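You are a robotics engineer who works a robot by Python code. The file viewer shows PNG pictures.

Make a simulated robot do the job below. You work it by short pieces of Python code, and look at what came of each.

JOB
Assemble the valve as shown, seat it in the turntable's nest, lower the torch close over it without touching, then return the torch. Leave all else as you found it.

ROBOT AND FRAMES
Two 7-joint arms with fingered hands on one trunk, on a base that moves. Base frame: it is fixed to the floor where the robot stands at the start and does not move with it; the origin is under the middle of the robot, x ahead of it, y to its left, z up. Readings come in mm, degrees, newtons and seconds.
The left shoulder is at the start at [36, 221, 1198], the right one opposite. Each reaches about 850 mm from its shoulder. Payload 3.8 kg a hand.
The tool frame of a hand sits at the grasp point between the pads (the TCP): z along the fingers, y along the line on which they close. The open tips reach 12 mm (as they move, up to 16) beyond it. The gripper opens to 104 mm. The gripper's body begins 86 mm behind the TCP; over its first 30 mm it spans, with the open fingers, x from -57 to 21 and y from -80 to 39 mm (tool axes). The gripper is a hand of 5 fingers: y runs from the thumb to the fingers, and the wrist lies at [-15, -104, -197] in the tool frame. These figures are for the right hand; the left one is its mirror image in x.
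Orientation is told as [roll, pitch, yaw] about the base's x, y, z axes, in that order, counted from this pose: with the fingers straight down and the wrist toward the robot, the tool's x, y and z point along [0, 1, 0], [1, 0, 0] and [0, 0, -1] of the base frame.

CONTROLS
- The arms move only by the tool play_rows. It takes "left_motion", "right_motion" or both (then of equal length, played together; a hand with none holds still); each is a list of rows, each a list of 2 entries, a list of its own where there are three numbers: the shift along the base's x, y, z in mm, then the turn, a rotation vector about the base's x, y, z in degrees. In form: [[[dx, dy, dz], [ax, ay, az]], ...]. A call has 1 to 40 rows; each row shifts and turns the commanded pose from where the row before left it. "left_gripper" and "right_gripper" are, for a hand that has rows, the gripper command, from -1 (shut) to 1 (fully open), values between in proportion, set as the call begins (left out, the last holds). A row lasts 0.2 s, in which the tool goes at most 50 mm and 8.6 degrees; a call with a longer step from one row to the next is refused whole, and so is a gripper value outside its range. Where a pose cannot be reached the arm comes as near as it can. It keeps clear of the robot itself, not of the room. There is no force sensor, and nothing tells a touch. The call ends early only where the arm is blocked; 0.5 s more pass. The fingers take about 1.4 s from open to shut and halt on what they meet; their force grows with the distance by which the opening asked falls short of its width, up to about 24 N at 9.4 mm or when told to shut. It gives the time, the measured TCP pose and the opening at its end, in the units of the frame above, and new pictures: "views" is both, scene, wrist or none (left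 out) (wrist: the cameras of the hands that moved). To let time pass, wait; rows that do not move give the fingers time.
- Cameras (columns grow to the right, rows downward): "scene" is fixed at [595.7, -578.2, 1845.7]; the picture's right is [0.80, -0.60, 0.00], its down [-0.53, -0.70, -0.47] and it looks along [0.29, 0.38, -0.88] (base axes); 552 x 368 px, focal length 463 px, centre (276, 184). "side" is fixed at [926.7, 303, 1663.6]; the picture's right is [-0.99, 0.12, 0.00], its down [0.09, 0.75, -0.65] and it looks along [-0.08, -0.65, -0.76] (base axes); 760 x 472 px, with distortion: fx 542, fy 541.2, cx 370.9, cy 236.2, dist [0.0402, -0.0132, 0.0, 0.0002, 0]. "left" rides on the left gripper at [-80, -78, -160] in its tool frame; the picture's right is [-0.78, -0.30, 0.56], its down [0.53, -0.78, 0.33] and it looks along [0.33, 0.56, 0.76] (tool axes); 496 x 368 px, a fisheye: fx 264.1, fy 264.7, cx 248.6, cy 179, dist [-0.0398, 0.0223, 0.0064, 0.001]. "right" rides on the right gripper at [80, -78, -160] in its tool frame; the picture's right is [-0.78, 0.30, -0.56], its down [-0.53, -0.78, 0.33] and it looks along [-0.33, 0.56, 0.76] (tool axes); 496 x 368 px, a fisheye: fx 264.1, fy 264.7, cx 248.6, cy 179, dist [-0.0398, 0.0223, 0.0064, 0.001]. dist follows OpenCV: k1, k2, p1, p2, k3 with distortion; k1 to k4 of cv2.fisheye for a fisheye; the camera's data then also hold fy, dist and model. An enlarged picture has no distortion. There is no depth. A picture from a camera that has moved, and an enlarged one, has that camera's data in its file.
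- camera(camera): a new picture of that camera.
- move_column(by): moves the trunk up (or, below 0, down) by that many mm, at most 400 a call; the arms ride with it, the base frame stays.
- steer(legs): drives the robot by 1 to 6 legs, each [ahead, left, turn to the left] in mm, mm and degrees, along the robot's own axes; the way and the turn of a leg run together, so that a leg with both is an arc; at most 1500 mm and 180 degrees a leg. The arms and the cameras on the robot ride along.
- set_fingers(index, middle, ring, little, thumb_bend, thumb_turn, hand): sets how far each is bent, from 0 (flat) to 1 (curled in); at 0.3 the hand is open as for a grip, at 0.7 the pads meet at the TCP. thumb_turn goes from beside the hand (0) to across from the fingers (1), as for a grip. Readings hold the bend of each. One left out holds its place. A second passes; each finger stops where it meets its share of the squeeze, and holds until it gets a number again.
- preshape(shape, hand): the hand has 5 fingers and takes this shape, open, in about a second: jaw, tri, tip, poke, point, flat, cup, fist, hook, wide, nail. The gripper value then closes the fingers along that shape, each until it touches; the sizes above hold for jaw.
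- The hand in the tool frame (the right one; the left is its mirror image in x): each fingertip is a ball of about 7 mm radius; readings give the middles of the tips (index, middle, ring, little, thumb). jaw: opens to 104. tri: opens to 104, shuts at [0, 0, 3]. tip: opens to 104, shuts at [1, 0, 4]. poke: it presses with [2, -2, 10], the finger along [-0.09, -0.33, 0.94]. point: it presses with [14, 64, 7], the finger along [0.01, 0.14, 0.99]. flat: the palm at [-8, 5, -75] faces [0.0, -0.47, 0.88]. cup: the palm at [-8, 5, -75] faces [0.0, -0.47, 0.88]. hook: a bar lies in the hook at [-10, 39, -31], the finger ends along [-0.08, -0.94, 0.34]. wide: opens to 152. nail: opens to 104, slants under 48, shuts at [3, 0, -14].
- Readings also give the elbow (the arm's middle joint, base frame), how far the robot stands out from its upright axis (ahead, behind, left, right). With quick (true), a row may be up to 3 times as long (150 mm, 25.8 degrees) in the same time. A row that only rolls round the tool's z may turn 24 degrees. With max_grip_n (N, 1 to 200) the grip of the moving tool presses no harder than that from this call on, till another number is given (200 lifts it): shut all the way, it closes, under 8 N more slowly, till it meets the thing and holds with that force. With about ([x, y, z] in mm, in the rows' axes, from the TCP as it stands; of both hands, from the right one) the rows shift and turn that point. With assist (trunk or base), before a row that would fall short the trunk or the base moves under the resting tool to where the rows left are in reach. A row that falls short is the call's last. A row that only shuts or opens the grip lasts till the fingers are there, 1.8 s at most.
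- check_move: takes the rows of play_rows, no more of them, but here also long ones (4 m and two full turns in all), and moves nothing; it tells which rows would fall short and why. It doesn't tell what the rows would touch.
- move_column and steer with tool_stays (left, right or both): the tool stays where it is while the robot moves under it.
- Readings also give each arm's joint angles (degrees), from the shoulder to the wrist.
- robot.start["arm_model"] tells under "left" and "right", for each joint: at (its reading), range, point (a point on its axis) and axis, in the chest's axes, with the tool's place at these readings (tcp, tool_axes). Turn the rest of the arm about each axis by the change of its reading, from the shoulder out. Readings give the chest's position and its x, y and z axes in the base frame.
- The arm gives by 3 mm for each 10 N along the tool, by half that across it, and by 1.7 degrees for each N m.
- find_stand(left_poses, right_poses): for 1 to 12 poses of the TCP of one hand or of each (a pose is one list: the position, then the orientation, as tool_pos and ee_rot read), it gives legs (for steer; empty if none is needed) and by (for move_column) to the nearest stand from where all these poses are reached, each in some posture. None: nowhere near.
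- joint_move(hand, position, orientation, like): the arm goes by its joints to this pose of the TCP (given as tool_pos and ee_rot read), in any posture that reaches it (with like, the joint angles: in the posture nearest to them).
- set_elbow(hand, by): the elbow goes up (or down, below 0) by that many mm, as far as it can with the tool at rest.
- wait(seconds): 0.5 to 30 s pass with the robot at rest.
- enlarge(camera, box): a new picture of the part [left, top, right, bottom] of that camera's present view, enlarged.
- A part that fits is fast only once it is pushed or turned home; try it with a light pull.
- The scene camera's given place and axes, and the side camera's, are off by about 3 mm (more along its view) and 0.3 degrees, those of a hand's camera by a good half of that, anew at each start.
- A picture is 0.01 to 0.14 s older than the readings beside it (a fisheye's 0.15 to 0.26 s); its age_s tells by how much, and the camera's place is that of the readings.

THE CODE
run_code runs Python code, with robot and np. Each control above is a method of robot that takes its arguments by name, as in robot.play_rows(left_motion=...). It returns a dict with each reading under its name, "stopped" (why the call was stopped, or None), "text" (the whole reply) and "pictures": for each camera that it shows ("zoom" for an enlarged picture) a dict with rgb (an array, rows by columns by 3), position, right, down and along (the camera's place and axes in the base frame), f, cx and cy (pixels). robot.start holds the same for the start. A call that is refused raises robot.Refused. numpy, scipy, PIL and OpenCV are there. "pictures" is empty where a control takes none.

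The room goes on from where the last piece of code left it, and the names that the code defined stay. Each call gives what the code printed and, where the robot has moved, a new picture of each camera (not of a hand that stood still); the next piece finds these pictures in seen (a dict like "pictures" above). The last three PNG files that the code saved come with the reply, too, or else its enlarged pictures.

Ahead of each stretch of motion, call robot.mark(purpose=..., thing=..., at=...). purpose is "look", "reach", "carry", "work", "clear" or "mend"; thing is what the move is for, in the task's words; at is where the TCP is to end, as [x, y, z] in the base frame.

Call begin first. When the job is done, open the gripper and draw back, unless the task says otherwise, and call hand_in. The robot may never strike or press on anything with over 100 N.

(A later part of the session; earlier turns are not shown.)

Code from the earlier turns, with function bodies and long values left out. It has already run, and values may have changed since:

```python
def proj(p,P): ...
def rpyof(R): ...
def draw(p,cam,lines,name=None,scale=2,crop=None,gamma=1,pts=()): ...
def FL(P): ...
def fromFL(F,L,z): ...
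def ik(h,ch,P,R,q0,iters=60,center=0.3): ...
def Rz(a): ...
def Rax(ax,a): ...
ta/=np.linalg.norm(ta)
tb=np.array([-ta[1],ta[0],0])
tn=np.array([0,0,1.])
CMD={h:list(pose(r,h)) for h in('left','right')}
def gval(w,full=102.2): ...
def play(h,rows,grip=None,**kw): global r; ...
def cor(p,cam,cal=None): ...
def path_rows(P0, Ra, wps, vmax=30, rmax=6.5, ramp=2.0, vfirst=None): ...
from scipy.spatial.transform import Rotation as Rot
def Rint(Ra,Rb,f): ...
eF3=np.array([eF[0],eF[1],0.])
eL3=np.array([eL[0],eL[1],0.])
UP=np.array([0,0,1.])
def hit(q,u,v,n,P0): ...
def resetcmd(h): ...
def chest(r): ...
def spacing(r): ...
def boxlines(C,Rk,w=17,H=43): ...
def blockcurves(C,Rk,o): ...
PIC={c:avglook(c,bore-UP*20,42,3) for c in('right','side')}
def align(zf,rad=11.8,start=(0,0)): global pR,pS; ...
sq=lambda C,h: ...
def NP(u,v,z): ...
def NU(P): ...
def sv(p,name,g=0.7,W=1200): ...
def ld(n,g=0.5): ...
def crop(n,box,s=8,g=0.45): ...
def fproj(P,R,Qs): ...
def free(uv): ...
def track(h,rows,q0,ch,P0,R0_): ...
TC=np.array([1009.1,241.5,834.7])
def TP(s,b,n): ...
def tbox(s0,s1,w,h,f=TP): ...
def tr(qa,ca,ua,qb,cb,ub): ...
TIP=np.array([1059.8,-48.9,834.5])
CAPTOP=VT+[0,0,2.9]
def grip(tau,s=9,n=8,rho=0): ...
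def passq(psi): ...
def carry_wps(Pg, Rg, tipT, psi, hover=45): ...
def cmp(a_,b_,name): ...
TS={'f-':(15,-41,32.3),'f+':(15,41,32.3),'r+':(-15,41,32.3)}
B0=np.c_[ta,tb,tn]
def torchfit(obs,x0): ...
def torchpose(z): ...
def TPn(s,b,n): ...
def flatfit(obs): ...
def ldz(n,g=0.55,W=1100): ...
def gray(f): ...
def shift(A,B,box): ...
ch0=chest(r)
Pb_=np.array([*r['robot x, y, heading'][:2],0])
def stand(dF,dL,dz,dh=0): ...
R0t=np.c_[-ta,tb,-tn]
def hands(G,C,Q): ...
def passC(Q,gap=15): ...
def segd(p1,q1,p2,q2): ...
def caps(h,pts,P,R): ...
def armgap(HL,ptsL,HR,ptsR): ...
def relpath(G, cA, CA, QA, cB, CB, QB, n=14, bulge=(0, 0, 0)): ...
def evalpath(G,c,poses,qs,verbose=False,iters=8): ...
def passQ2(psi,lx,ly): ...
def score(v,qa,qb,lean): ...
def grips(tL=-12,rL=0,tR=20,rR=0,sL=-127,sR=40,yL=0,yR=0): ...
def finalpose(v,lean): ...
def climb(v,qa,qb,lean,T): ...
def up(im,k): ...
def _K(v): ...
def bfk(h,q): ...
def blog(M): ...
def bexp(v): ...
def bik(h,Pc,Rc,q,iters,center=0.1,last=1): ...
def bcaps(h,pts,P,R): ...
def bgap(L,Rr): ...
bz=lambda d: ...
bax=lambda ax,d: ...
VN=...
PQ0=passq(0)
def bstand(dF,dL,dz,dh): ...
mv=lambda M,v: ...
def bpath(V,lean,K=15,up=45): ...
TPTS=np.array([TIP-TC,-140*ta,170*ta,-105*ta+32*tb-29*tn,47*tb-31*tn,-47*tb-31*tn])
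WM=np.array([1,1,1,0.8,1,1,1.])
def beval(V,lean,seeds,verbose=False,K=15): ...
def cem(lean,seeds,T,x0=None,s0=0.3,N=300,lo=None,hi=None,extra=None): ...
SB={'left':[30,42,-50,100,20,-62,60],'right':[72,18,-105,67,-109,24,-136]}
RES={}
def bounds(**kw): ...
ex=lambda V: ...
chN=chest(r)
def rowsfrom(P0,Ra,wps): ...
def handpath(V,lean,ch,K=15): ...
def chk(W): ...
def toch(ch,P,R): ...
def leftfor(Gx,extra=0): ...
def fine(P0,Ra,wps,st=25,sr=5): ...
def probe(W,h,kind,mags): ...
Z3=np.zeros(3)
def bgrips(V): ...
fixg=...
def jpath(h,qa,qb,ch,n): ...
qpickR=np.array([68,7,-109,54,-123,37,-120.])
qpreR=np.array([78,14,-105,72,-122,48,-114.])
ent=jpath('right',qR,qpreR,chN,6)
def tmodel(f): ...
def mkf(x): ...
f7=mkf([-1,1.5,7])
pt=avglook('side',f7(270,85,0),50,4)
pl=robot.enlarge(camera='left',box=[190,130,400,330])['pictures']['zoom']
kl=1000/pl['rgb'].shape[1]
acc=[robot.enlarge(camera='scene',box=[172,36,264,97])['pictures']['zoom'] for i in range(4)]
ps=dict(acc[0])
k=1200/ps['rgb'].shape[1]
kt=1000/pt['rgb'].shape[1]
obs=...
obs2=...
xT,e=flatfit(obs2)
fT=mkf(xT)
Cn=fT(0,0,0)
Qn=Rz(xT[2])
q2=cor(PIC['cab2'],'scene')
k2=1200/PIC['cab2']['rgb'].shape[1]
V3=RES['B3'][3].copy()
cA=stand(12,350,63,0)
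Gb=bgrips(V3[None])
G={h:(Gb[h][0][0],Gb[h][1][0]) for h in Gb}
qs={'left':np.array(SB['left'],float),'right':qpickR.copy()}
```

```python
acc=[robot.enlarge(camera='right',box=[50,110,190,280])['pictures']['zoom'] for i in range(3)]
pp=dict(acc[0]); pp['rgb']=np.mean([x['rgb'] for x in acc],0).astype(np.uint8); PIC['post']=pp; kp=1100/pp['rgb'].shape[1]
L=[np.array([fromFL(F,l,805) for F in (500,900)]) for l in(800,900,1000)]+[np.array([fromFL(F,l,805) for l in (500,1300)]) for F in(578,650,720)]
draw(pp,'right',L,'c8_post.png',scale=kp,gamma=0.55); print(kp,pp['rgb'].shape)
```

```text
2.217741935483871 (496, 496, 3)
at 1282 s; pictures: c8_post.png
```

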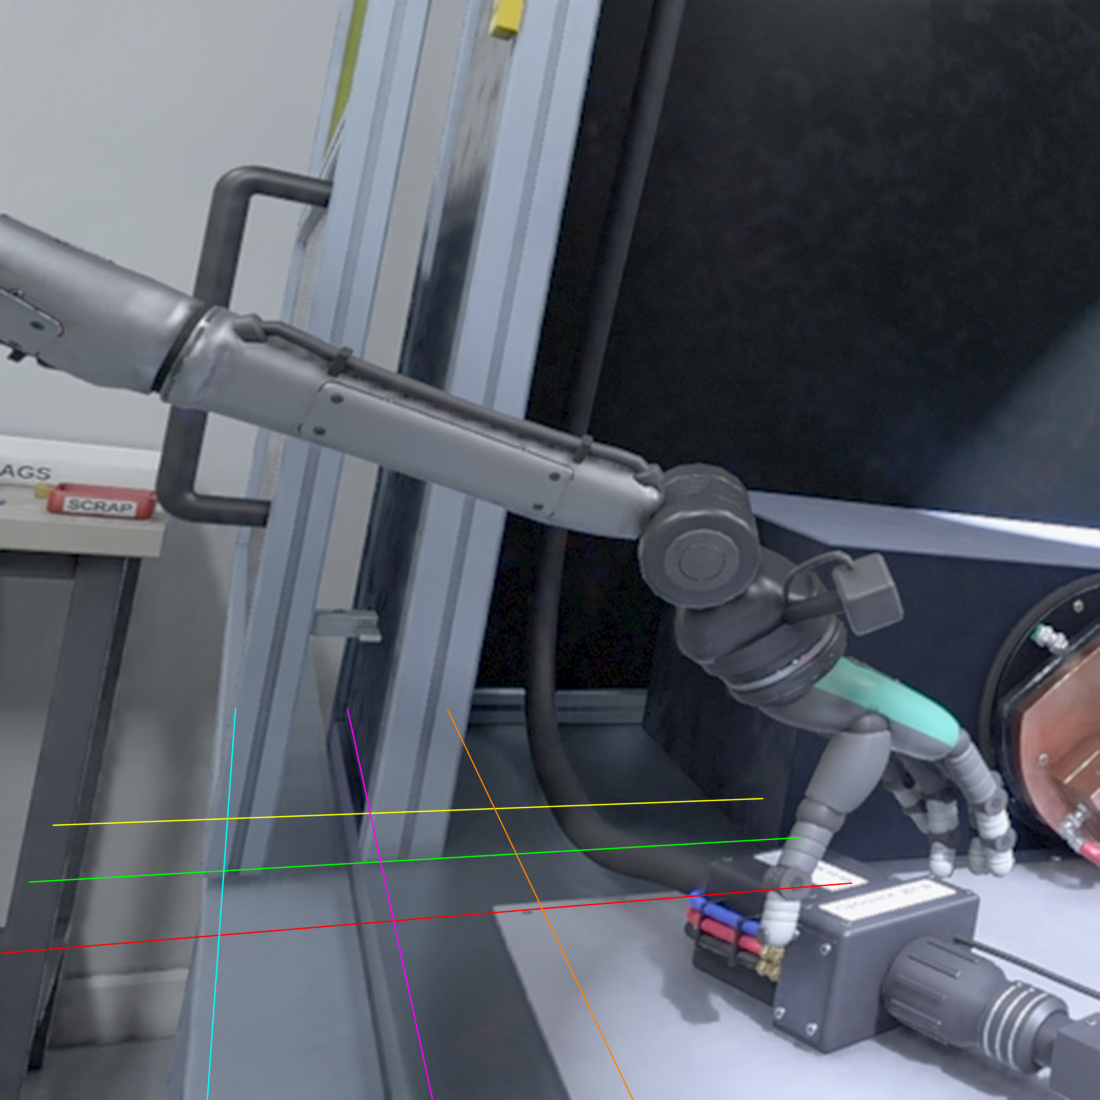

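```python
def bpath(V,lean,K=15,up=45):
    N=len(V); n=np.maximum(1,np.hypot(V[:,4],V[:,5])); l=np.c_[V[:,4]/n*lean,V[:,5]/n*lean,np.zeros(N)]
    QB=bz(V[:,3])@bexp(np.radians(l))@PQ0; CB=CAPTOP+[0,0,15]-QB@(TIP-TC)
    pB,RB=bstand(V[:,0],V[:,1],np.full(N,63.),V[:,2]); pA,RA=bstand(V[:,13],V[:,14],V[:,16],V[:,15])
    RAt=RA.transpose(0,2,1); RBt=RB.transpose(0,2,1)
    c0=mv(RAt,Cn-pA); q0=RAt@Qn; c1=c0+[0,0,50]; c3=mv(RBt,CB-pB); c2=c3+[0,0,up]; q3=RBt@QB
    rv=Rot.from_matrix(q3@q0.transpose(0,2,1)).as_rotvec(); nn=np.linalg.norm(rv,axis=1); rv=np.where((rv[:,2]>0)[:,None],rv*(1-2*np.pi/nn)[:,None],rv)
    out=[(c0,q0),(c1,q0)]
    for u in np.linspace(0,1,K+1)[1:]:
        w=4.5*1.5*u*(1-u)*((1-u)*V[:,17:23]+u*V[:,23:29])
        out.append((c1+(c2-c1)*u+w[:,:3],bexp(np.radians(w[:,3:]))@bexp(rv*u)@q0))
    out.append((c3,q3)); return out
MFL=np.array([eF3,eL3,UP])
def dbox(X,lo,hi): return np.linalg.norm(np.maximum(0,np.maximum(np.array(lo)-X,X-np.array(hi))),axis=-1)
DOOR=([505,885,700],[690,1500,2100]); TURN=([835,-100,700],[1200,229,1010]); ENC=([880,200,880],[970,295,1010]); NEST=([860,-50,1000],[1130,285,1160]); BBOX=([869,850,700],[1300,1300,1020]); FIXT=([1040,640,700],[1300,860,1020])
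def beval(V,lean,seeds,verbose=False,K=15):
    N=len(V); G=bgrips(V); path=bpath(V,lean,K); q={h:np.tile(np.array(seeds[h],float),(N,1)) for h in G}; terms=[]; pen=np.zeros(N); trav=np.zeros(N)
    pA,RA=bstand(V[:,13],V[:,14],V[:,16],V[:,15]); pT=pA.copy(); pT[:,2]=ch0[0][2]+63
    for k,(C,Q) in enumerate(path):
        cp={}; o=''; Wd=lambda X:((pA if k<2 else pT)[:,None]+(RA[:,None]@X[...,None])[...,0])@MFL.T
        for h in G:
            P=C+mv(Q,G[h][0]); R=Q@G[h][1]; q2,err,mg,pts=bik(h,P,R,q[h],16 if k==0 else 4,center=0.15 if k==0 else 0.1)
            if k>0: d=np.abs(q2-q[h]).max(1); pen+=0.3*np.maximum(0,d-26); trav+=d
            q[h]=q2; pen+=0.15*np.maximum(0,err-1.5); terms.append((mg*WM).min(1)); cp[h]=bcaps(h,pts,P,R)
            if h=='left': X=Wd(pts[:,[3,4,5]]); dd=dbox(X,*DOOR).min(1)-55; terms.append(dd/2.5)
            if verbose: o+=f' {h[0]} e{err[0]:.0f} m{mg[0].min():.0f} {np.round(q2[0]).astype(int)}'
        g=bgap(cp['left'],cp['right']); gc=g[:,4,4].copy(); g[:,4,4]=99; gm=g.reshape(N,-1).min(1); terms+= [gm/1.8,gc+8]
        X=Wd(C[:,None]+(Q[:,None]@TPTS[None,:,:,None])[...,0]); do=np.min([dbox(X,*B).min(1) for B in(TURN,ENC,NEST,BBOX,FIXT)],0)
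        if k>1: terms.append(do/2.5); pen+=0.1*np.maximum(0,80-(X[:,:,2].min(1)-804))
        if verbose: print(k,np.round(C[0]),o,'gap',round(gm[0]),divmod(int(g[0].argmin()),5),'door',round(dd[0]),'obst',round(do[0]),'tip',np.round(X[0,0]))
    T=np.array(terms); sm=-3*np.log(np.exp(-np.clip(T,-60,200)/3).sum(0))
    return sm-pen-0.004*trav,T.min(0),pen
fx=dict(fixg); fx.update(dFA=(-40,12),dhA=(0,15))
ex2=lambda V:ex(V)+0.3*np.maximum(0,V[:,13]-(12-3*V[:,15]))+0.008*np.abs(V[:,16])+0.05*V[:,15]
lo4,hi4=bounds(**fx,dzA=(-160,0),dLA=(170,300),dLB=(-130,-60))
lo5,hi5=bounds(**fixg,dzA=(-160,0),dLA=(170,300),dLB=(-130,-60))
import io,contextlib
with contextlib.redirect_stdout(io.StringIO()):
    RES['C1']=cem(5,SB,45,lo=lo4,hi=hi4,extra=ex2); RES['C2']=cem(5,SB,40,lo=lo5,hi=hi5,extra=ex2)
for k in('C1','C2'): print(k,np.round(RES[k][:3],1),' '.join(f'{n}={x:.1f}' for n,x in zip(VN,RES[k][3]))); beval(RES[k][3][None],5,SB,verbose=True)
```

```text
C1 [11.6 20.7  0. ] dFB=12.0 dLB=-130.0 dhB=0.0 psi=-26.3 lx=-0.9 ly=-0.8 tL=-3.0 rL=12.0 yL=0.0 tR=6.0 rR=-8.0 yR=0.0 dsR=0.0 dFA=-33.4 dLA=218.4 dhA=15.0 dzA=-52.4 w1x=0.6 w1y=0.7 w1z=-0.2 w1a=18.9 w1b=29.2 w1c=9.2 w2x=-22.8 w2y=109.7 w2z=1.6 w2a=-9.9 w2b=11.5 w2c=4.2
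0 [ 633.   55. -429.]  l e0 m55 [ 34  32 -52  79   8 -45  58] r e0 m24 [  71    1 -103   37 -111   41 -131] gap 75 (4, 2) door 73 obst 108 tip [1027.  375.  835.]
1 [ 633.   55. -379.]  l e0 m57 [ 36  36 -51  87  12 -51  55] r e0 m29 [  77    6 -103   49 -112   46 -126] gap 75 (4, 2) door 63 obst 99 tip [1027.  375.  885.]
2 [ 635.   52. -345.]  l e0 m45 [ 50  32 -56  84  22 -70  41] r e0 m33 [  75   10  -94   46  -96   47 -137] gap 75 (4, 2) door 60 obst 83 tip [1007.  369.  955.]
3 [ 636.   55. -312.]  l e0 m35 [ 62  26 -58  76  28 -80  26] r e0 m35 [  74   12  -88   46  -88   51 -137] gap 75 (4, 2) door 73 obst 76 tip [967. 371. 936.]
4 [ 636.   61. -279.]  l e0 m32 [ 70  20 -60  65  34 -83  13] r e0 m38 [  75   15  -85   51  -85   53 -127] gap 75 (4, 2) door 80 obst 82 tip [919. 377. 940.]
5 [ 636.   70. -245.]  l e0 m31 [ 77  15 -61  54  38 -84  -1] r e0 m41 [  77   18  -86   59  -87   53 -113] gap 75 (4, 2) door 96 obst 90 tip [872. 385. 960.]
6 [ 635.   80. -212.]  l e0 m33 [ 82  12 -60  46  43 -82 -13] r e0 m43 [ 81  20 -87  67 -91  53 -95] gap 75 (4, 2) door 106 obst 113 tip [829. 396. 990.]
7 [ 634.   90. -178.]  l e0 m34 [ 86  11 -59  41  47 -81 -25] r e0 m44 [ 86  21 -90  75 -97  54 -76] gap 75 (4, 2) door 106 obst 143 tip [ 791.  410. 1023.]
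8 [ 633.   99. -145.]  l e0 m34 [ 89  11 -57  40  51 -79 -35] r e0 m44 [  91   21  -92   81 -105   57  -57] gap 75 (4, 2) door 101 obst 175 tip [ 759.  428. 1055.]
9 [ 633.  105. -111.]  l e0 m36 [ 91  13 -55  42  55 -78 -44] r e0 m42 [  96   19  -94   85 -113   61  -40] gap 75 (4, 2) door 94 obst 206 tip [ 735.  449. 1081.]
10 [633. 107. -78.]  l e0 m37 [ 93  14 -52  46  59 -76 -53] r e0 m38 [ 100   15  -95   87 -120   68  -25] gap 75 (4, 2) door 87 obst 233 tip [ 721.  472. 1101.]
11 [635. 104. -45.]  l e0 m39 [ 94  16 -50  50  62 -74 -61] r e0 m35 [ 104   12  -97   88 -126   74  -12] gap 75 (4, 2) door 84 obst 254 tip [ 719.  496. 1115.]
12 [638.  94. -12.]  l e0 m39 [ 95  16 -48  54  65 -72 -69] r e0 m31 [ 107    8 -100   87 -131   81    0] gap 75 (4, 2) door 87 obst 270 tip [ 730.  521. 1125.]
13 [643.  77.  22.]  l e0 m38 [ 97  15 -47  57  68 -70 -77] r e0 m28 [ 109    5 -102   85 -136   86   11] gap 66 (1, 2) door 94 obst 281 tip [ 756.  547. 1135.]
14 [649.  50.  54.]  l e0 m35 [ 99  12 -48  58  70 -68 -87] r e0 m25 [ 111    2 -105   81 -139   90   22] gap 56 (1, 2) door 107 obst 284 tip [ 796.  571. 1149.]
15 [658.  13.  87.]  l e0 m30 [103   7 -49  55  71 -66 -98] r e0 m23 [ 113    1 -108   76 -141   92   33] gap 53 (1, 2) door 134 obst 250 tip [ 849.  594. 1174.]
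16 [669. -37. 120.]  l e0 m21 [ 108   -2  -51   45   73  -64 -113] r e0 m22 [ 114    0 -109   69 -142   93   43] gap 63 (1, 1) door 183 obst 235 tip [ 911.  611. 1215.]
17 [669. -37.  75.]  l e0 m26 [ 102    3  -54   57   70  -62 -108] r e0 m22 [ 112    0 -113   71 -142   93   49] gap 68 (1, 1) door 155 obst 200 tip [ 911.  611. 1170.]
C2 [-3.5  3.8  0. ] dFB=12.0 dLB=-130.0 dhB=0.0 psi=-25.4 lx=-1.0 ly=-0.6 tL=-3.0 rL=12.0 yL=0.0 tR=6.0 rR=-8.0 yR=0.0 dsR=0.0 dFA=12.0 dLA=185.6 dhA=0.0 dzA=-160.0 w1x=80.7 w1y=-24.7 w1z=147.0 w1a=0.3 w1b=7.0 w1c=0.1 w2x=1.6 w2y=2.2 w2z=15.0 w2a=0.1 w2b=8.0 w2c=-0.6
0 [ 554.  242. -322.]  l e0 m29 [ 15  74 -37 115  19 -53  76] r e0 m5 [  79  -18 -100   36 -107   51 -134] gap 75 (4, 2) door 14 obst 108 tip [1027.  375.  835.]
1 [ 554.  242. -272.]  l e0 m25 [ 18  78 -34 119  27 -56  73] r e0 m7 [  85  -16  -98   42 -106   56 -133] gap 75 (4, 2) door 10 obst 98 tip [1027.  375.  885.]
2 [ 593.  214. -188.]  l e0 m31 [ 38  65 -33 113  35 -72  47] r e0 m15 [  91   -8  -93   48 -103   58 -128] gap 75 (4, 2) door 29 obst 43 tip [1038.  328. 1160.]
3 [ 624.  189. -119.]  l e0 m35 [ 56  52 -36 103  36 -80  29] r e0 m21 [  95   -2  -89   51 -101   59 -122] gap 75 (4, 2) door 28 obst 39 tip [1036.  291. 1198.]
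4 [648. 166. -63.]  l e0 m33 [ 71  43 -41  91  37 -82  15] r e0 m25 [  98    2  -87   53 -101   59 -114] gap 75 (4, 2) door 64 obst 64 tip [1024.  263. 1224.]
5 [664. 145. -20.]  l e0 m35 [ 82  35 -44  78  39 -80   2] r e0 m30 [ 101    7  -87   57 -102   59 -103] gap 75 (4, 2) door 99 obst 80 tip [1004.  245. 1240.]
6 [675. 126.  13.]  l e0 m38 [ 90  27 -46  66  42 -77 -11] r e0 m33 [ 103   10  -87   63 -106   58  -90] gap 75 (4, 2) door 134 obst 87 tip [ 980.  236. 1247.]
7 [681. 109.  38.]  l e0 m42 [ 97  20 -48  55  45 -73 -23] r e0 m37 [ 105   14  -89   69 -111   58  -75] gap 75 (4, 2) door 166 obst 86 tip [ 955.  235. 1246.]
8 [683.  93.  55.]  l e0 m37 [102  14 -48  45  48 -69 -36] r e0 m39 [ 107   16  -91   75 -118   60  -59] gap 75 (4, 2) door 196 obst 79 tip [ 930.  242. 1239.]
9 [683.  77.  66.]  l e0 m33 [105  10 -48  38  52 -66 -48] r e0 m39 [ 108   18  -92   80 -125   63  -43] gap 75 (4, 2) door 221 obst 69 tip [ 908.  255. 1229.]
10 [680.  62.  74.]  l e0 m29 [107   6 -47  34  56 -65 -59] r e0 m32 [ 109   18  -94   84 -132   67  -27] gap 75 (4, 2) door 239 obst 55 tip [ 892.  274. 1215.]
11 [676.  48.  78.]  l e0 m27 [108   4 -47  34  59 -64 -69] r e0 m27 [ 109   17  -96   87 -137   73  -13] gap 75 (4, 2) door 250 obst 43 tip [ 883.  296. 1202.]
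12 [672.  33.  82.]  l e0 m26 [107   3 -47  36  62 -64 -78] r e0 m23 [ 110   15  -98   87 -141   79    0] gap 75 (4, 2) door 256 obst 46 tip [ 884.  321. 1190.]
13 [669.  17.  87.]  l e0 m25 [107   2 -47  40  65 -64 -86] r e0 m20 [ 110   12 -100   86 -144   84   12] gap 69 (1, 2) door 260 obst 64 tip [ 894.  345. 1182.]
14 [668.   1.  94.]  l e0 m24 [107   1 -47  42  67 -64 -95] r e0 m19 [ 111    9 -103   82 -145   89   23] gap 61 (1, 2) door 266 obst 87 tip [ 916.  369. 1182.]
15 [669. -16. 105.]  l e0 m22 [ 107   -1  -48   43   69  -64 -104] r e0 m19 [ 112    5 -105   77 -145   92   32] gap 58 (1, 2) door 276 obst 110 tip [ 948.  390. 1192.]
16 [674. -34. 121.]  l e0 m19 [ 109   -4  -49   41   72  -64 -114] r e0 m19 [ 112    1 -106   68 -145   93   41] gap 64 (1, 4) door 291 obst 134 tip [ 991.  407. 1215.]
17 [674. -34.  76.]  l e0 m24 [ 102    1  -52   54   69  -62 -109] r e0 m20 [ 110    0 -111   70 -144   92   47] gap 67 (1, 1) door 264 obst 123 tip [ 991.  407. 1170.]
at 1282 s; pictures: none, as the robot has not moved
```

```python
print(robot.start.get('stands out'))
pb=robot.enlarge(camera='scene',box=[0,200,240,368])['pictures']['zoom']; kb=1200/pb['rgb'].shape[1]
th=np.linspace(0,2*np.pi,73); hd=Rz(-21.3)
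def circ(rad,z): return np.array([Pb_+[rad*np.cos(t),rad*np.sin(t),z] for t in th])
draw(pb,'scene',[circ(250,250),circ(300,250),circ(350,250),np.array([fromFL(600,l,250) for l in(-300,700)])],'c8_base.png',scale=kb,gamma=0.6)
p3=robot.enlarge(camera='side',box=[500,330,760,472])['pictures']['zoom']; 
draw(p3,'side',[circ(250,250),circ(300,250),circ(350,250)],'c8_base2.png',scale=1100/p3['rgb'].shape[1],gamma=0.6)
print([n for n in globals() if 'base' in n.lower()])
```

```text
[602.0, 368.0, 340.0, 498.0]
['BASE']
at 1282 s; pictures: c8_base.png, c8_base2.png
```

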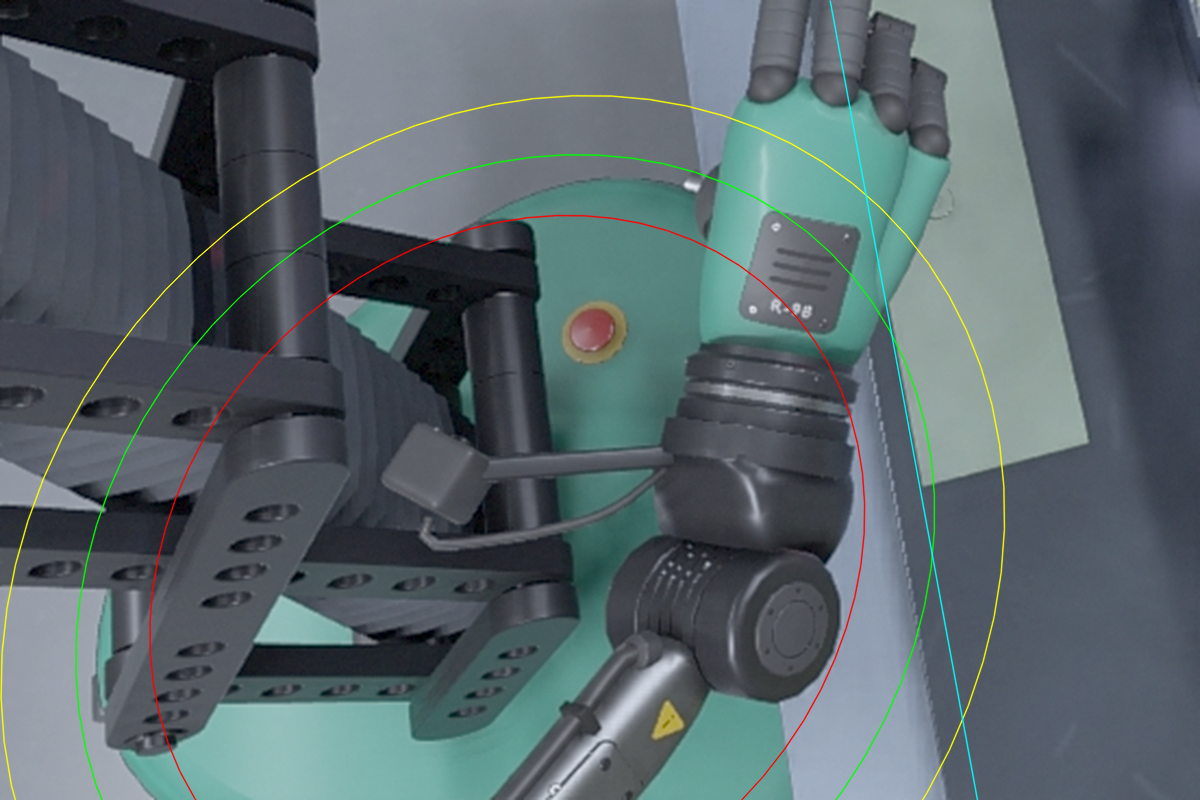

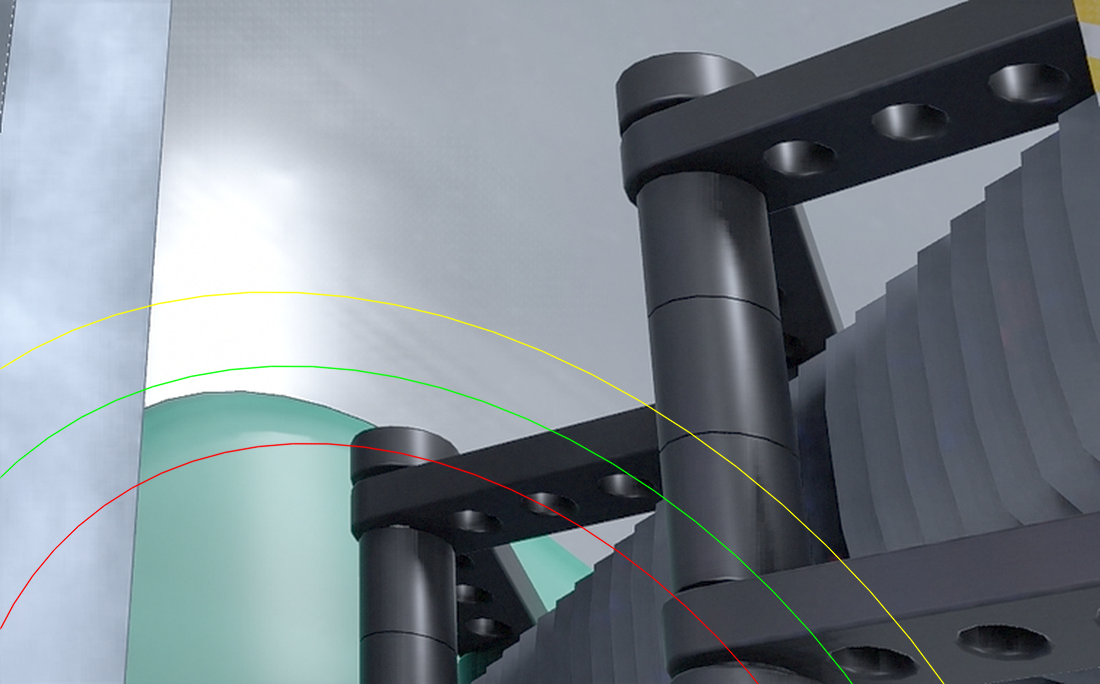

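```python
fx=dict(fixg); fx.update(dFA=(-50,-10),dhA=(15,25))
ex3=lambda V:ex(V)+0.3*np.maximum(0,V[:,13]-(20-2.2*V[:,15]))
lo6,hi6=bounds(**fx,dzA=(0,0),dLA=(170,300),dLB=(-130,-60))
x0=np.clip(RES['C1'][3],lo6,hi6)
with contextlib.redirect_stdout(io.StringIO()):
    RES['C3']=cem(5,SB,70,x0=x0,s0=0.15,lo=lo6,hi=hi6,extra=ex3)
k='C3'; print(k,np.round(RES[k][:3],1),' '.join(f'{n}={x:.1f}' for n,x in zip(VN,RES[k][3]))); beval(RES[k][3][None],5,SB,verbose=True)
W=handpath(RES[k][3],5,chN); W['right']=ent+W['right']
print(chk({'right':W['right']}),chk({'left':W['left']}))
W1={'right':W['right'][:7],'left':W['left'][:1]}
for h in W1: print(h,[(nm,probe(W1,h,kind,np.arange(10,130,10))) for nm,kind in(('fwd',(eF3,Z3)),('left',(eL3,Z3)),('down',(-UP,Z3)))])
```

```text
C3 [13.5 21.6  0. ] dFB=12.0 dLB=-130.0 dhB=0.0 psi=-25.7 lx=-0.9 ly=-0.9 tL=-3.0 rL=12.0 yL=0.0 tR=6.0 rR=-8.0 yR=0.0 dsR=0.0 dFA=-34.9 dLA=193.3 dhA=24.9 dzA=0.0 w1x=-61.6 w1y=43.1 w1z=3.3 w1a=16.7 w1b=41.1 w1c=4.9 w2x=-19.6 w2y=104.6 w2z=41.6 w2a=0.1 w2b=1.4 w2c=1.7
0 [ 646.  -28. -481.]  l e0 m39 [ 41  16 -58  53   9 -30  50] r e0 m29 [  66    6 -104   34 -114   36 -124] gap 75 (4, 2) door 121 obst 108 tip [1027.  375.  835.]
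1 [ 646.  -28. -431.]  l e0 m44 [ 42  21 -58  65  13 -38  48] r e0 m36 [  73   13 -106   49 -116   42 -117] gap 75 (4, 2) door 108 obst 99 tip [1027.  375.  885.]
2 [ 623.   -9. -392.]  l e0 m46 [ 55  23 -64  68  33 -59  31] r e0 m40 [  73   17  -98   52  -99   49 -125] gap 75 (4, 2) door 79 obst 76 tip [967. 371. 917.]
3 [ 605.   11. -351.]  l e0 m43 [ 65  20 -65  62  43 -72  16] r e0 m43 [  74   20  -93   58  -91   55 -118] gap 75 (4, 2) door 75 obst 76 tip [894. 371. 916.]
4 [ 593.   30. -309.]  l e0 m36 [ 72  15 -66  53  50 -79   1] r e0 m47 [  75   24  -91   66  -89   59 -105] gap 75 (4, 2) door 79 obst 100 tip [823. 377. 939.]
5 [ 585.   48. -266.]  l e0 m32 [ 78  12 -66  46  54 -83 -12] r e0 m49 [ 78  26 -90  75 -90  60 -89] gap 75 (4, 2) door 84 obst 145 tip [760. 390. 974.]
6 [ 582.   64. -223.]  l e0 m31 [ 84  10 -65  41  57 -84 -24] r e0 m50 [ 83  27 -90  83 -93  61 -72] gap 75 (4, 2) door 86 obst 169 tip [ 709.  408. 1013.]
7 [ 582.   78. -181.]  l e0 m31 [ 88  10 -64  39  60 -84 -34] r e0 m50 [ 87  27 -90  89 -99  62 -53] gap 75 (4, 2) door 86 obst 202 tip [ 669.  433. 1048.]
8 [ 586.   88. -139.]  l e0 m31 [ 92  10 -63  41  62 -84 -43] r e0 m48 [  93   25  -91   94 -106   66  -36] gap 75 (4, 2) door 84 obst 245 tip [ 640.  464. 1077.]
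9 [592.  94. -98.]  l e0 m33 [ 95  12 -61  44  65 -82 -51] r e0 m44 [  98   21  -92   96 -113   70  -21] gap 75 (4, 2) door 81 obst 281 tip [ 626.  498. 1099.]
10 [601.  96. -58.]  l e0 m35 [ 97  13 -59  48  67 -80 -59] r e0 m40 [ 102   17  -94   95 -120   75   -7] gap 75 (4, 2) door 80 obst 312 tip [ 626.  535. 1113.]
11 [611.  91. -21.]  l e0 m37 [ 99  14 -57  51  69 -77 -67] r e0 m35 [ 106   12  -96   93 -126   80    4] gap 72 (1, 4) door 82 obst 346 tip [ 642.  573. 1123.]
12 [622.  81.  14.]  l e0 m37 [101  14 -56  55  70 -74 -74] r e0 m30 [ 109    8  -99   90 -131   85   14] gap 62 (1, 2) door 88 obst 331 tip [ 672.  610. 1133.]
13 [634.  64.  46.]  l e0 m36 [103  13 -55  57  71 -70 -82] r e0 m27 [ 111    4 -102   85 -136   88   23] gap 55 (1, 2) door 98 obst 288 tip [ 714.  642. 1146.]
14 [646.  38.  74.]  l e0 m34 [104  11 -54  58  72 -67 -90] r e0 m25 [ 113    2 -106   80 -139   90   31] gap 53 (1, 2) door 115 obst 255 tip [ 762.  669. 1164.]
15 [658.   5.  99.]  l e0 m29 [ 106    6  -55   55   73  -64 -100] r e0 m23 [ 114    1 -109   75 -141   92   39] gap 57 (1, 2) door 140 obst 241 tip [ 814.  686. 1188.]
16 [668. -38. 119.]  l e0 m22 [ 110   -1  -55   46   76  -62 -112] r e0 m23 [ 115    1 -111   70 -141   92   45] gap 66 (1, 1) door 177 obst 251 tip [ 863.  692. 1215.]
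17 [668. -38.  74.]  l e0 m27 [ 103    4  -58   58   73  -60 -106] r e0 m23 [ 113    0 -115   72 -141   92   51] gap 71 (1, 4) door 149 obst 218 tip [ 863.  692. 1170.]
['every row is in reach'] ['every row is in reach']
right [('fwd', '20 the arm is stretched'), ('left', '60 the arm is stretched'), ('down', '30 the arm is stretched')]
left [('fwd', '60 the arm is stretched'), ('left', '>120'), ('down', '80 the arm is stretched')]
at 1282 s; pictures: scene, side
```

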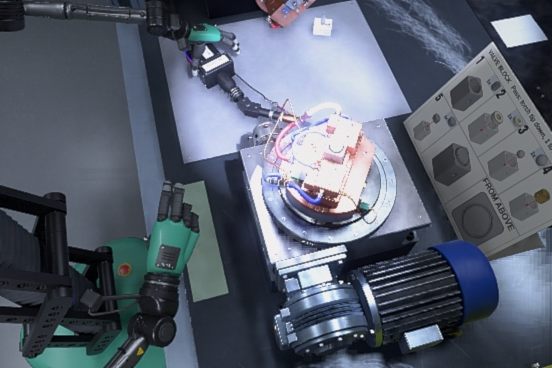

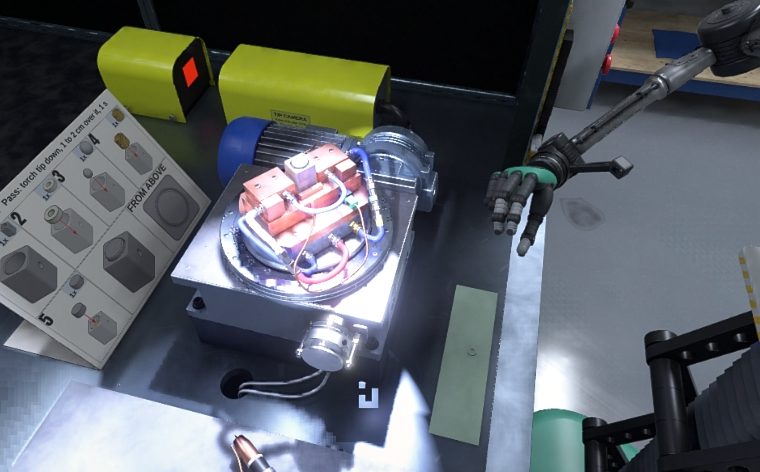

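```python
V=RES['C3'][3].copy(); V[13:17]=[-28,215,22,-45]; print(beval(V[None],5,SB)); VP=V
Gb=bgrips(VP[None]); G={h:(Gb[h][0][0],Gb[h][1][0]) for h in Gb}; H0=hands(G,Cn,Qn)
for h in H0: print(h,np.round(H0[h][0],1),np.round(rpyof(H0[h][1]),1))
PL,RL=H0['left']; preL=PL-RL[:,2]*80
robot.mark(purpose='reach',thing='torch',at=PL.tolist())
mid=CMD['left'][0]+(preL-CMD['left'][0])*np.array([0.35,0.35,0.7])
rows=path_rows(*CMD['left'],[(mid,Rint(CMD['left'][1],RL,0.4)),(preL,RL)],vmax=28)
play('left',rows,grip=gval(108,152))
r=robot.preshape(shape='tri',hand='left'); print(r['left_finger_gap'],r['left_fingertips'],r['left_bend'])
```

```text
(array([13.48]), array([21.48]), array([0.]))
left [1013.8  373.6  823.7] [ -3.  -12.   -1.9]
right [1012.1  204.6  823.7] [ 6.   8.  -1.9]
t 1283.8 stop None | cmd [997.37 378.36 901.84] [ -3.   -12.    -1.95] | read [998.6 377.5 901.6] [-2.8, -12.0, -1.7] gap 107.0
 tips [[-6.3, 60.9, 1.9], [10.9, 61.0, 3.1], [26.6, 61.6, 0.1], [43.1, 57.3, -18.7], [0.0, -62.3, 0.7]] q [-0.1, 69.2, -21.2, 81.9, 36.7, -22.1, 46.5]
96.9 [[-9.4, 58.4, 2.7], [9.3, 59.1, 4.0], [25.0, -7.7, -49.3], [37.3, -9.1, -55.5], [0.5, -60.1, 2.0]] [0.32, 0.3, 0.91, 0.93, 0.33, 0.97]
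at 1285 s; pictures: scene, left, side
```

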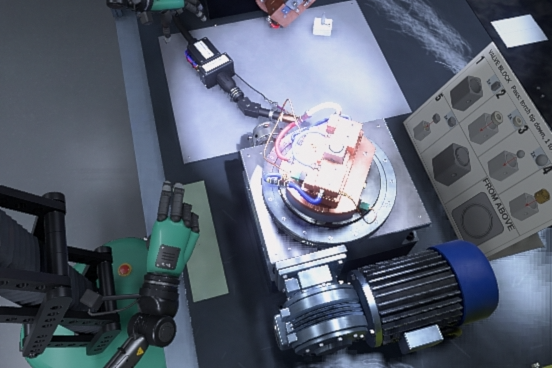

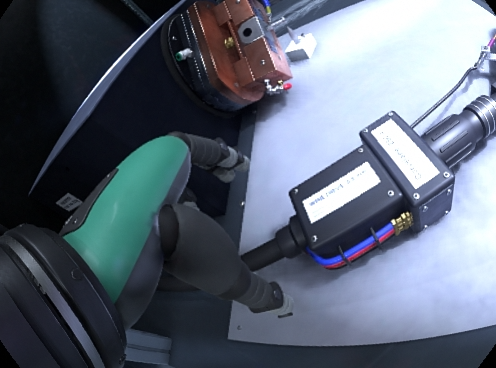

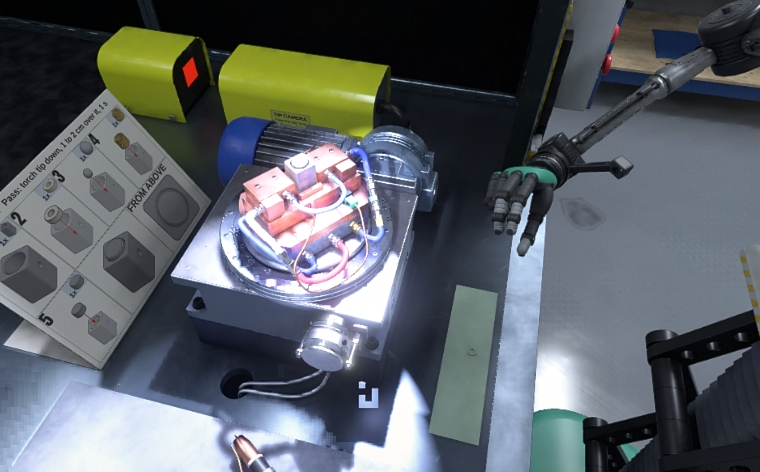

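```python
acc=[robot.enlarge(camera='left',box=[225,175,355,295])['pictures']['zoom'] for i in range(4)]
pg=dict(acc[0]); pg['rgb']=np.mean([x['rgb'] for x in acc],0).astype(np.uint8); PIC['gl']=pg; kg=1100/pg['rgb'].shape[1]
th=np.linspace(0,2*np.pi,37)
ring=lambda f,s,rad,b=0,n=0: np.array([f(s,b+rad*np.cos(t),n+rad*np.sin(t)) for t in th])
draw(pg,'left',[],'c8_gl0.png',scale=kg,gamma=0.5)
draw(pg,'left',[ring(fT,-117,22),ring(fT,-137,16),ring(fT,-117,16),np.array([fT(-200,0,0),fT(-60,0,0)])]+tbox(-105,-21,32,29,fT),'c8_gl1.png',scale=kg,gamma=0.5,pts=[fT(*TS['b-']),fT(*TS['b+'])])
acc=[robot.enlarge(camera='scene',box=[150,10,242,71])['pictures']['zoom'] for i in range(4)]
pg2=dict(acc[0]); pg2['rgb']=np.mean([x['rgb'] for x in acc],0).astype(np.uint8); PIC['gs']=pg2
draw(pg2,'scene',[ring(fT,-117,22),ring(fT,-137,16),np.array([fT(-200,0,0),fT(-60,0,0)])],'c8_gs.png',scale=1100/pg2['rgb'].shape[1],gamma=0.5,pts=[fT(*TS['b-']),fT(*TS['b+'])])
```

```text
at 1285 s; pictures: c8_gl0.png, c8_gl1.png, c8_gs.png
```

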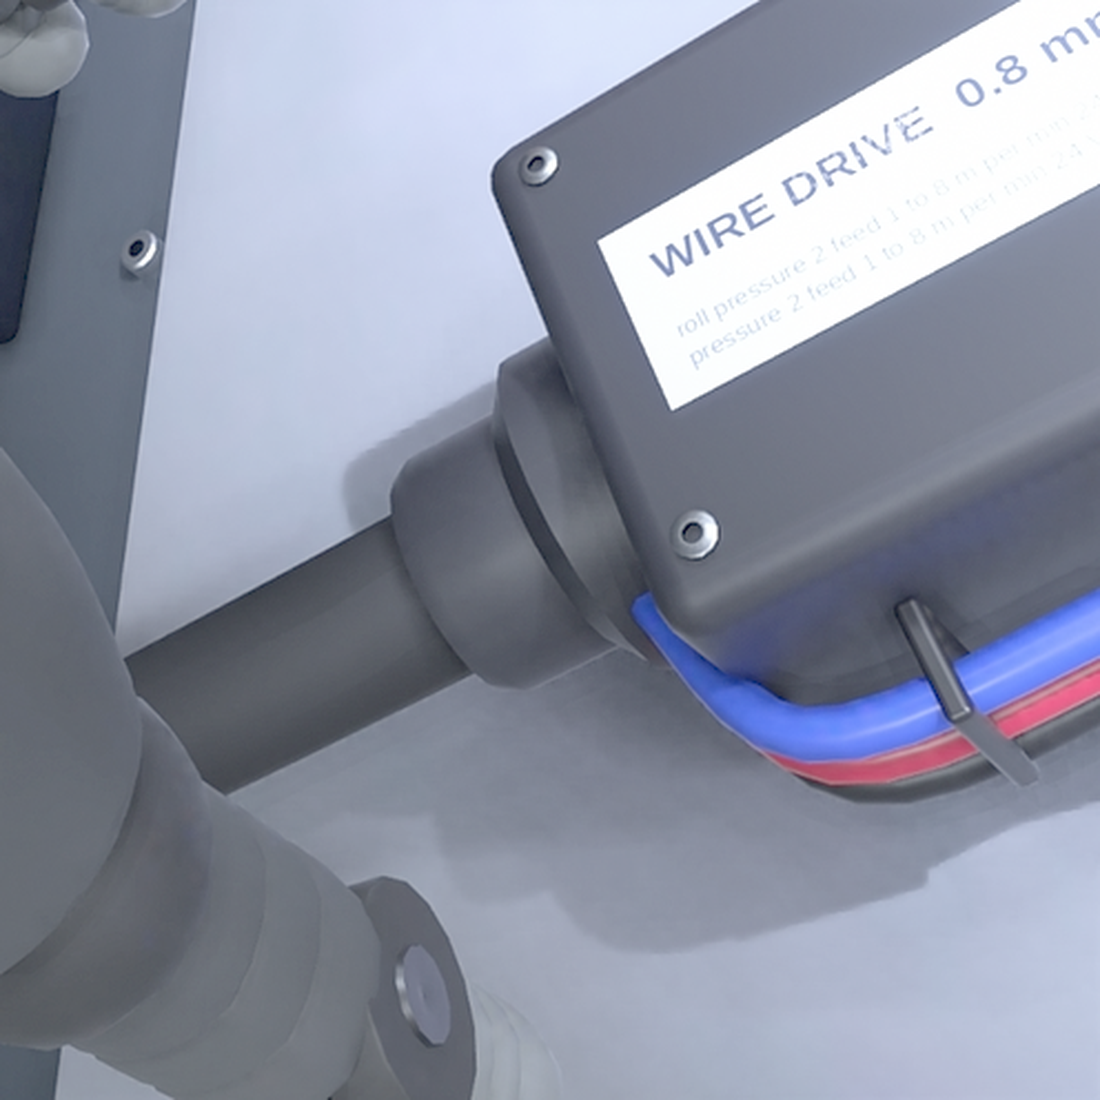

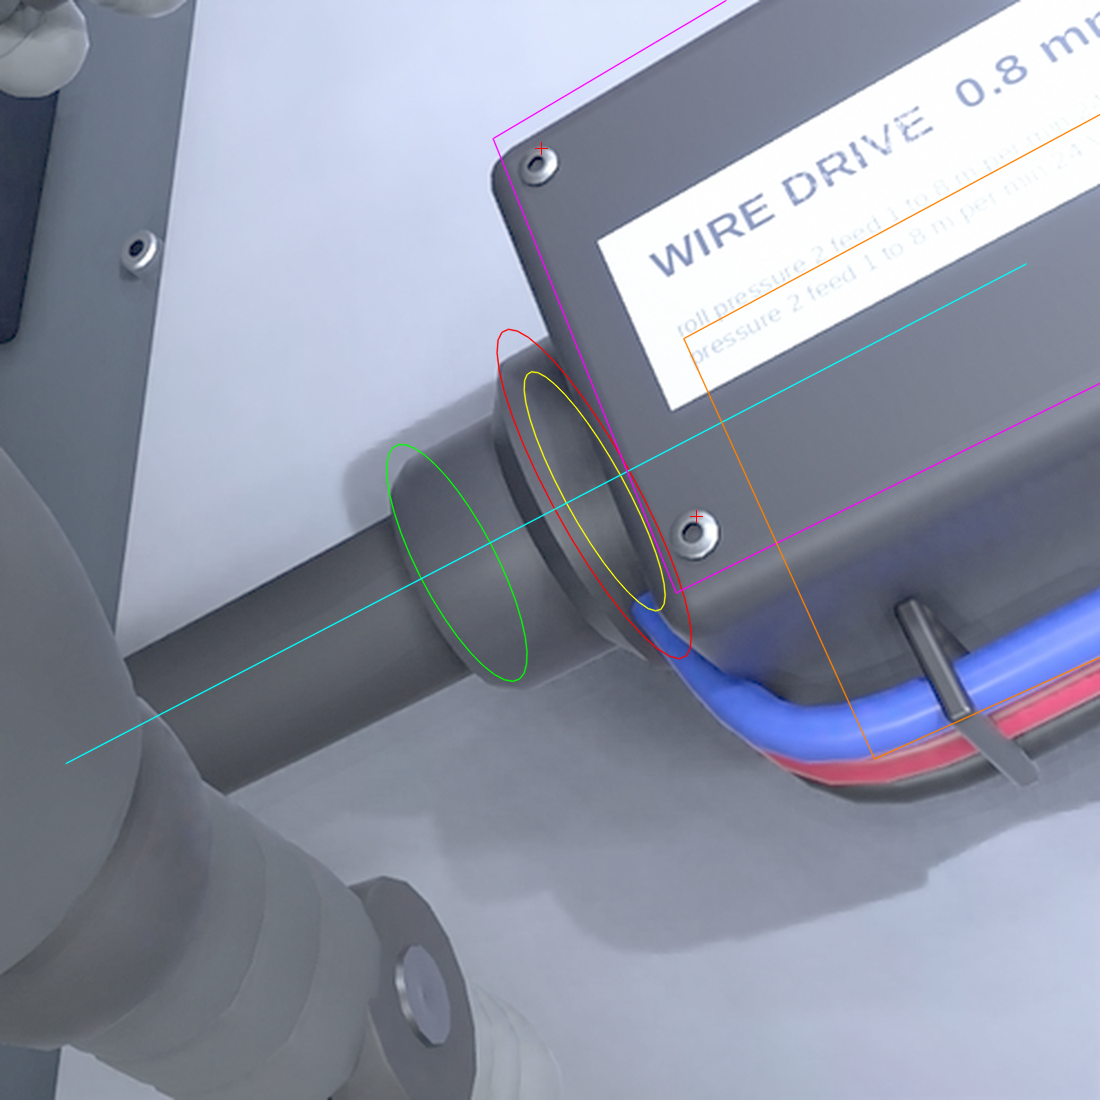

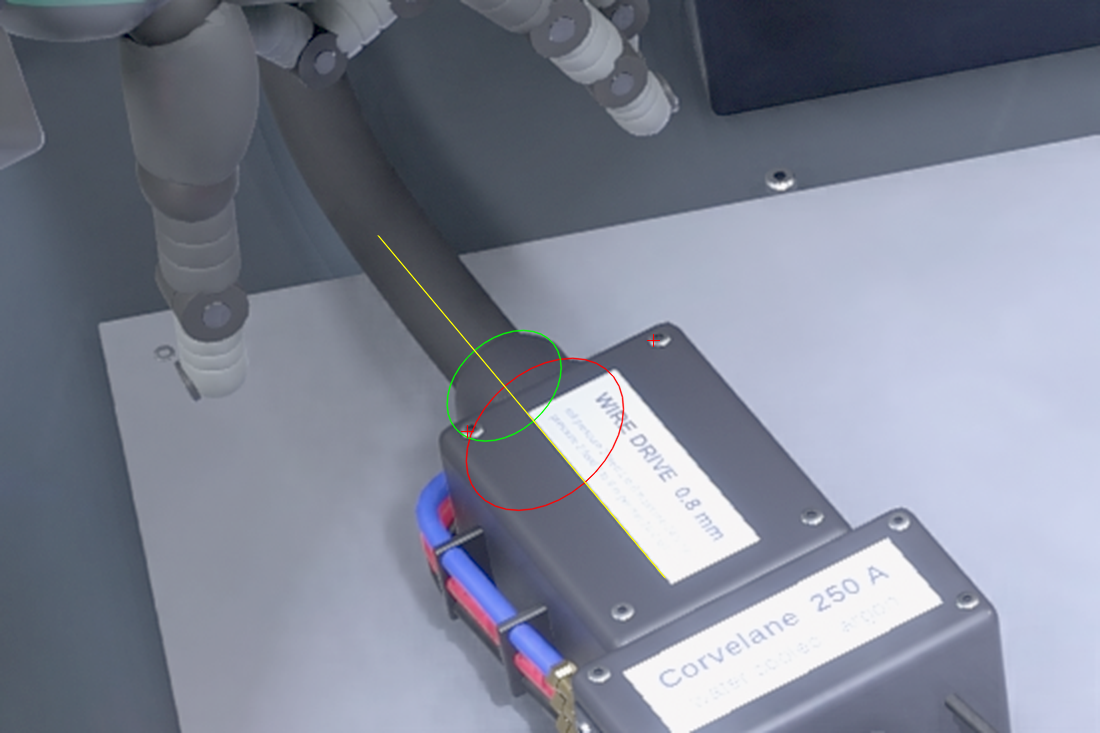

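```python
def legto(xy,head):
    x,y,hd=r['robot x, y, heading']; d=Rz(-hd)[:2,:2]@(np.array(xy[:2])-[x,y]); th_=np.radians(head-hd)
    if abs(th_)>1e-4: s_,c_=np.sin(th_)/th_,(1-np.cos(th_))/th_; d=np.linalg.solve(np.array([[s_,-c_],[c_,s_]]),d)
    return [float(d[0]),float(d[1]),float(head-hd)]
XA=Pb_+VP[13]*eF3+VP[14]*eL3; HA=-21.3+VP[15]; leg=legto(XA,HA); print(XA,HA,leg)
robot.mark(purpose='reach',thing='torch',at=H0['right'][0].tolist())
r=robot.steer(legs=[leg],tool_stays='left')
for k in('stopped','clock','robot x, y, heading','left_tool_pos','left_ee_rot','left_joint angles','left_elbow','right_tool_pos','right_ee_rot','right_joint angles','chest position','trunk travel left (down, up)'): print(k,r[k])
print(np.round(FL(r['left_elbow'])))
```

```text
[409.83 256.77   0.  ] 0.6999999999999993 [16.128981952844608, 217.55620491048268, 22.0]
stopped None
clock 1290.2
robot x, y, heading [410.3, 252.1, 0.7]
left_tool_pos [999.6, 378.0, 902.5]
left_ee_rot [-3.1, -11.9, -1.6]
left_joint angles [29.7, 22.5, -41.8, 81.4, 7.0, -49.0, 42.3]
left_elbow [571.6, 570.1, 1090.5]
right_tool_pos [774.8, 178.8, 1087.2]
right_ee_rot [45.8, -56.8, 31.2]
right_joint angles [19.0, 68.7, -55.6, 113.6, 19.5, 39.4, 56.8]
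chest position [382.5, 253.3, 1322.5]
trunk travel left (down, up) [-393.0, 63.0]
[ 317.  742. 1090.]
at 1290 s; pictures: scene, right, side
```

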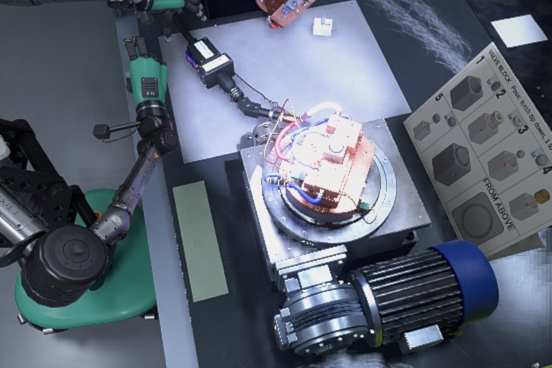

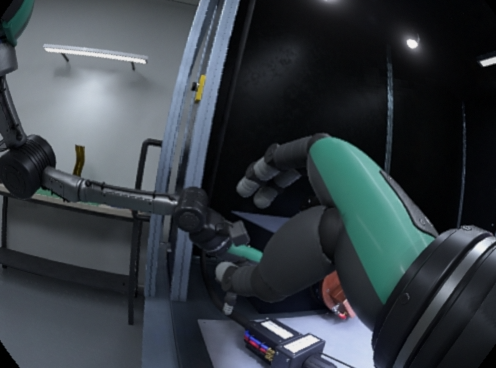

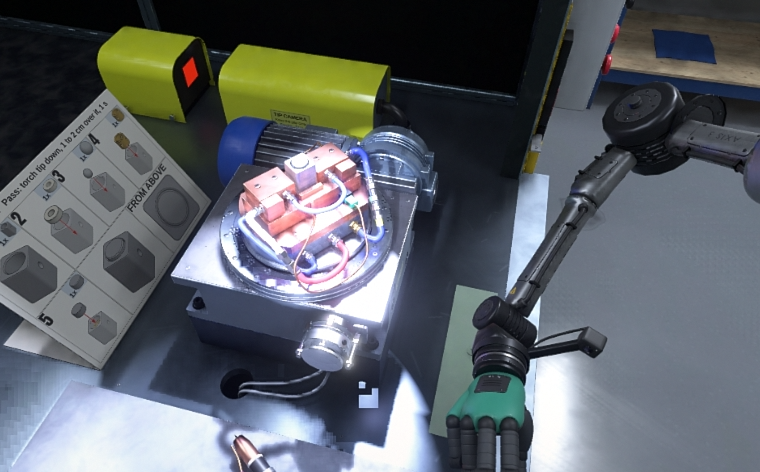

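```python
resetcmd('right'); resetcmd('left'); chA=chest(r)
def mkG(sL=-125.5,nL=-11,bL=0,tL=-3,rL=12,yL=-4,sR=42,bR=5,nR=-12,tR=6,rR=-8,yR=0):
    return {'left':(sL*ta+bL*tb+nL*tn,Rax(ta,rL)@Rz(yL)@Rax(tb,tL)@R0t),'right':(sR*ta+bR*tb+nR*tn,Rax(ta,rR)@Rz(yR)@Rax(tb,tR)@R0t)}
G=mkG(); H0=hands(G,Cn,Qn); PRg,RRg=H0['right']; preR=PRg-RRg[:,2]*70+[0,0,45]
qR=np.array(r['right_joint angles']); qL=np.array(r['left_joint angles'])
qpre,err,mg,pts=ik('right',chA,preR,RRg,qpreR,iters=60,center=0.15); print(np.round(qpre),err,mg)
def gapq(ql,qr):
    l=bfk('left',np.array(ql,float)[None]); r_=bfk('right',np.array(qr,float)[None]); g=bgap(bcaps('left',l[2],l[0],l[1]),bcaps('right',r_[2],r_[0],r_[1]))[0]
    return round(g.min()),divmod(int(g.argmin()),5)
def tipsW(P,R,h): 
    m=1 if h=='right' else -1
    return P+np.array([[6*m,59,10],[-28*m,60,7],[-43*m,57,-12],[0,-60,9]])@R.T
wp=jpath('right',qR,qpre,chA,10)
for u,(P,R) in zip(np.linspace(0.1,1,10),wp):
    q=qR+(qpre-qR)*u; print(round(u,1),np.round(FL(P)),np.round(rpyof(R)),'low',round(tipsW(P,R,'right')[:,2].min()),'cam',np.round(FL(P+R@[80,-78,-160])),gapq(qL,q))
```

```text
[  78.   19. -102.   61. -116.   48. -119.] 3.8652051774575987e-13 41.813224863282564
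0.1 [ 658.  475. 1050.] [-12. -60.  83.] low 994 cam [ 593.  291. 1053.] (157, (4, 3))
0.2 [ 667.  496. 1018.] [-50. -42. 118.] low 973 cam [621. 307. 995.] (132, (4, 3))
0.3 [678. 518. 992.] [-68. -17. 134.] low 971 cam [671. 326. 955.] (114, (4, 3))
0.4 [689. 540. 972.] [-78.  11. 145.] low 953 cam [733. 352. 941.] (105, (4, 3))
0.5 [699. 560. 954.] [-84.  39. 156.] low 912 cam [792. 388. 955.] (103, (4, 3))
0.6 [710. 575. 938.] [-77.  66. 178.] low 881 cam [836. 436. 993.] (100, (4, 3))
0.7 [728. 583. 922.] [  8.  76. -80.] low 861 cam [ 853.  490. 1040.] (88, (4, 2))
0.8 [760. 583. 911.] [ 33.  52. -35.] low 850 cam [ 845.  542. 1082.] (83, (4, 2))
0.9 [809. 575. 912.] [ 24.  28. -18.] low 868 cam [ 822.  583. 1106.] (87, (4, 4))
1.0 [875. 565. 937.] [ 6.  8. -2.] low 919 cam [ 802.  606. 1113.] (70, (4, 4))
at 1290 s; pictures: none, as the robot has not moved
```

```python
zz=[1075,1062,1050,1038,1025,1010,992,972,953,None]
wp2=[(np.array([P[0],P[1],z]) if z else P,R) for (P,R),z in zip(wp,zz)]
rowsR=path_rows(*CMD['right'],wp2,vmax=30,rmax=8.2,ramp=1.5); print(len(rowsR))
q1,me,mm,dq,out=track('right',rowsR,qR,chA,*CMD['right']); print(np.round(q1),me,mm,dq)
P_,R_=CMD['right']; q=qR.copy(); gs=[]; q6=[]
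for dp,dr in rowsR:
    P_=P_+dp; R_=Rot.from_rotvec(np.radians(dr)).as_matrix()@R_; q,_,_,_=ik('right',chA,P_,R_,q,iters=10,center=0.05); gs.append(gapq(qL,q)[0]); q6.append(round(q[5]))
print(min(gs),q6)
def carry(G,cA,C0,Q0,V=None,lean=5,K=15):
    # torch poses of the turn, in the frame of chest cA, from the lifted pose (C0,Q0)
    V=VP if V is None else V; path=bpath(V[None],lean,K); out=[]
    Cs,Qs=cA[0]+cA[1]@path[1][0][0],cA[1]@path[1][1][0]; dC=C0-Cs; dQ=Rot.from_matrix(Q0@Qs.T).as_rotvec()
    for i,(C,Q) in enumerate(path[2:-1]):
        w=max(0,1-(i+1)/6); out.append((cA[0]+cA[1]@C[0]+dC*w,Rot.from_rotvec(dQ*w).as_matrix()@cA[1]@Q[0]))
    return out
cpath=carry(G,chA,Cn+[0,0,95],Qn)
Wc={h:[hands(G,Cn+[0,0,45],Qn)[h],hands(G,Cn+[0,0,95],Qn)[h]]+[hands(G,C,Q)[h] for C,Q in cpath] for h in G}
print(chk({'right':wp2+Wc['right']}),chk({'left':Wc['left']}))
```

```text
41
[  73.   19.  -93.   61. -122.   52. -122.] 5.473878621334554e-13 30.570378564625642 5.461746322523915
70 [39, 39, 39, 38, 38, 39, 39, 38, 39, 40, 40, 41, 42, 43, 44, 45, 46, 48, 48, 50, 51, 52, 53, 54, 55, 56, 57, 57, 58, 59, 59, 59, 59, 59, 58, 57, 57, 56, 55, 53, 52]
['every row is in reach'] ['every row is in reach']
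at 1290 s; pictures: scene, side
```

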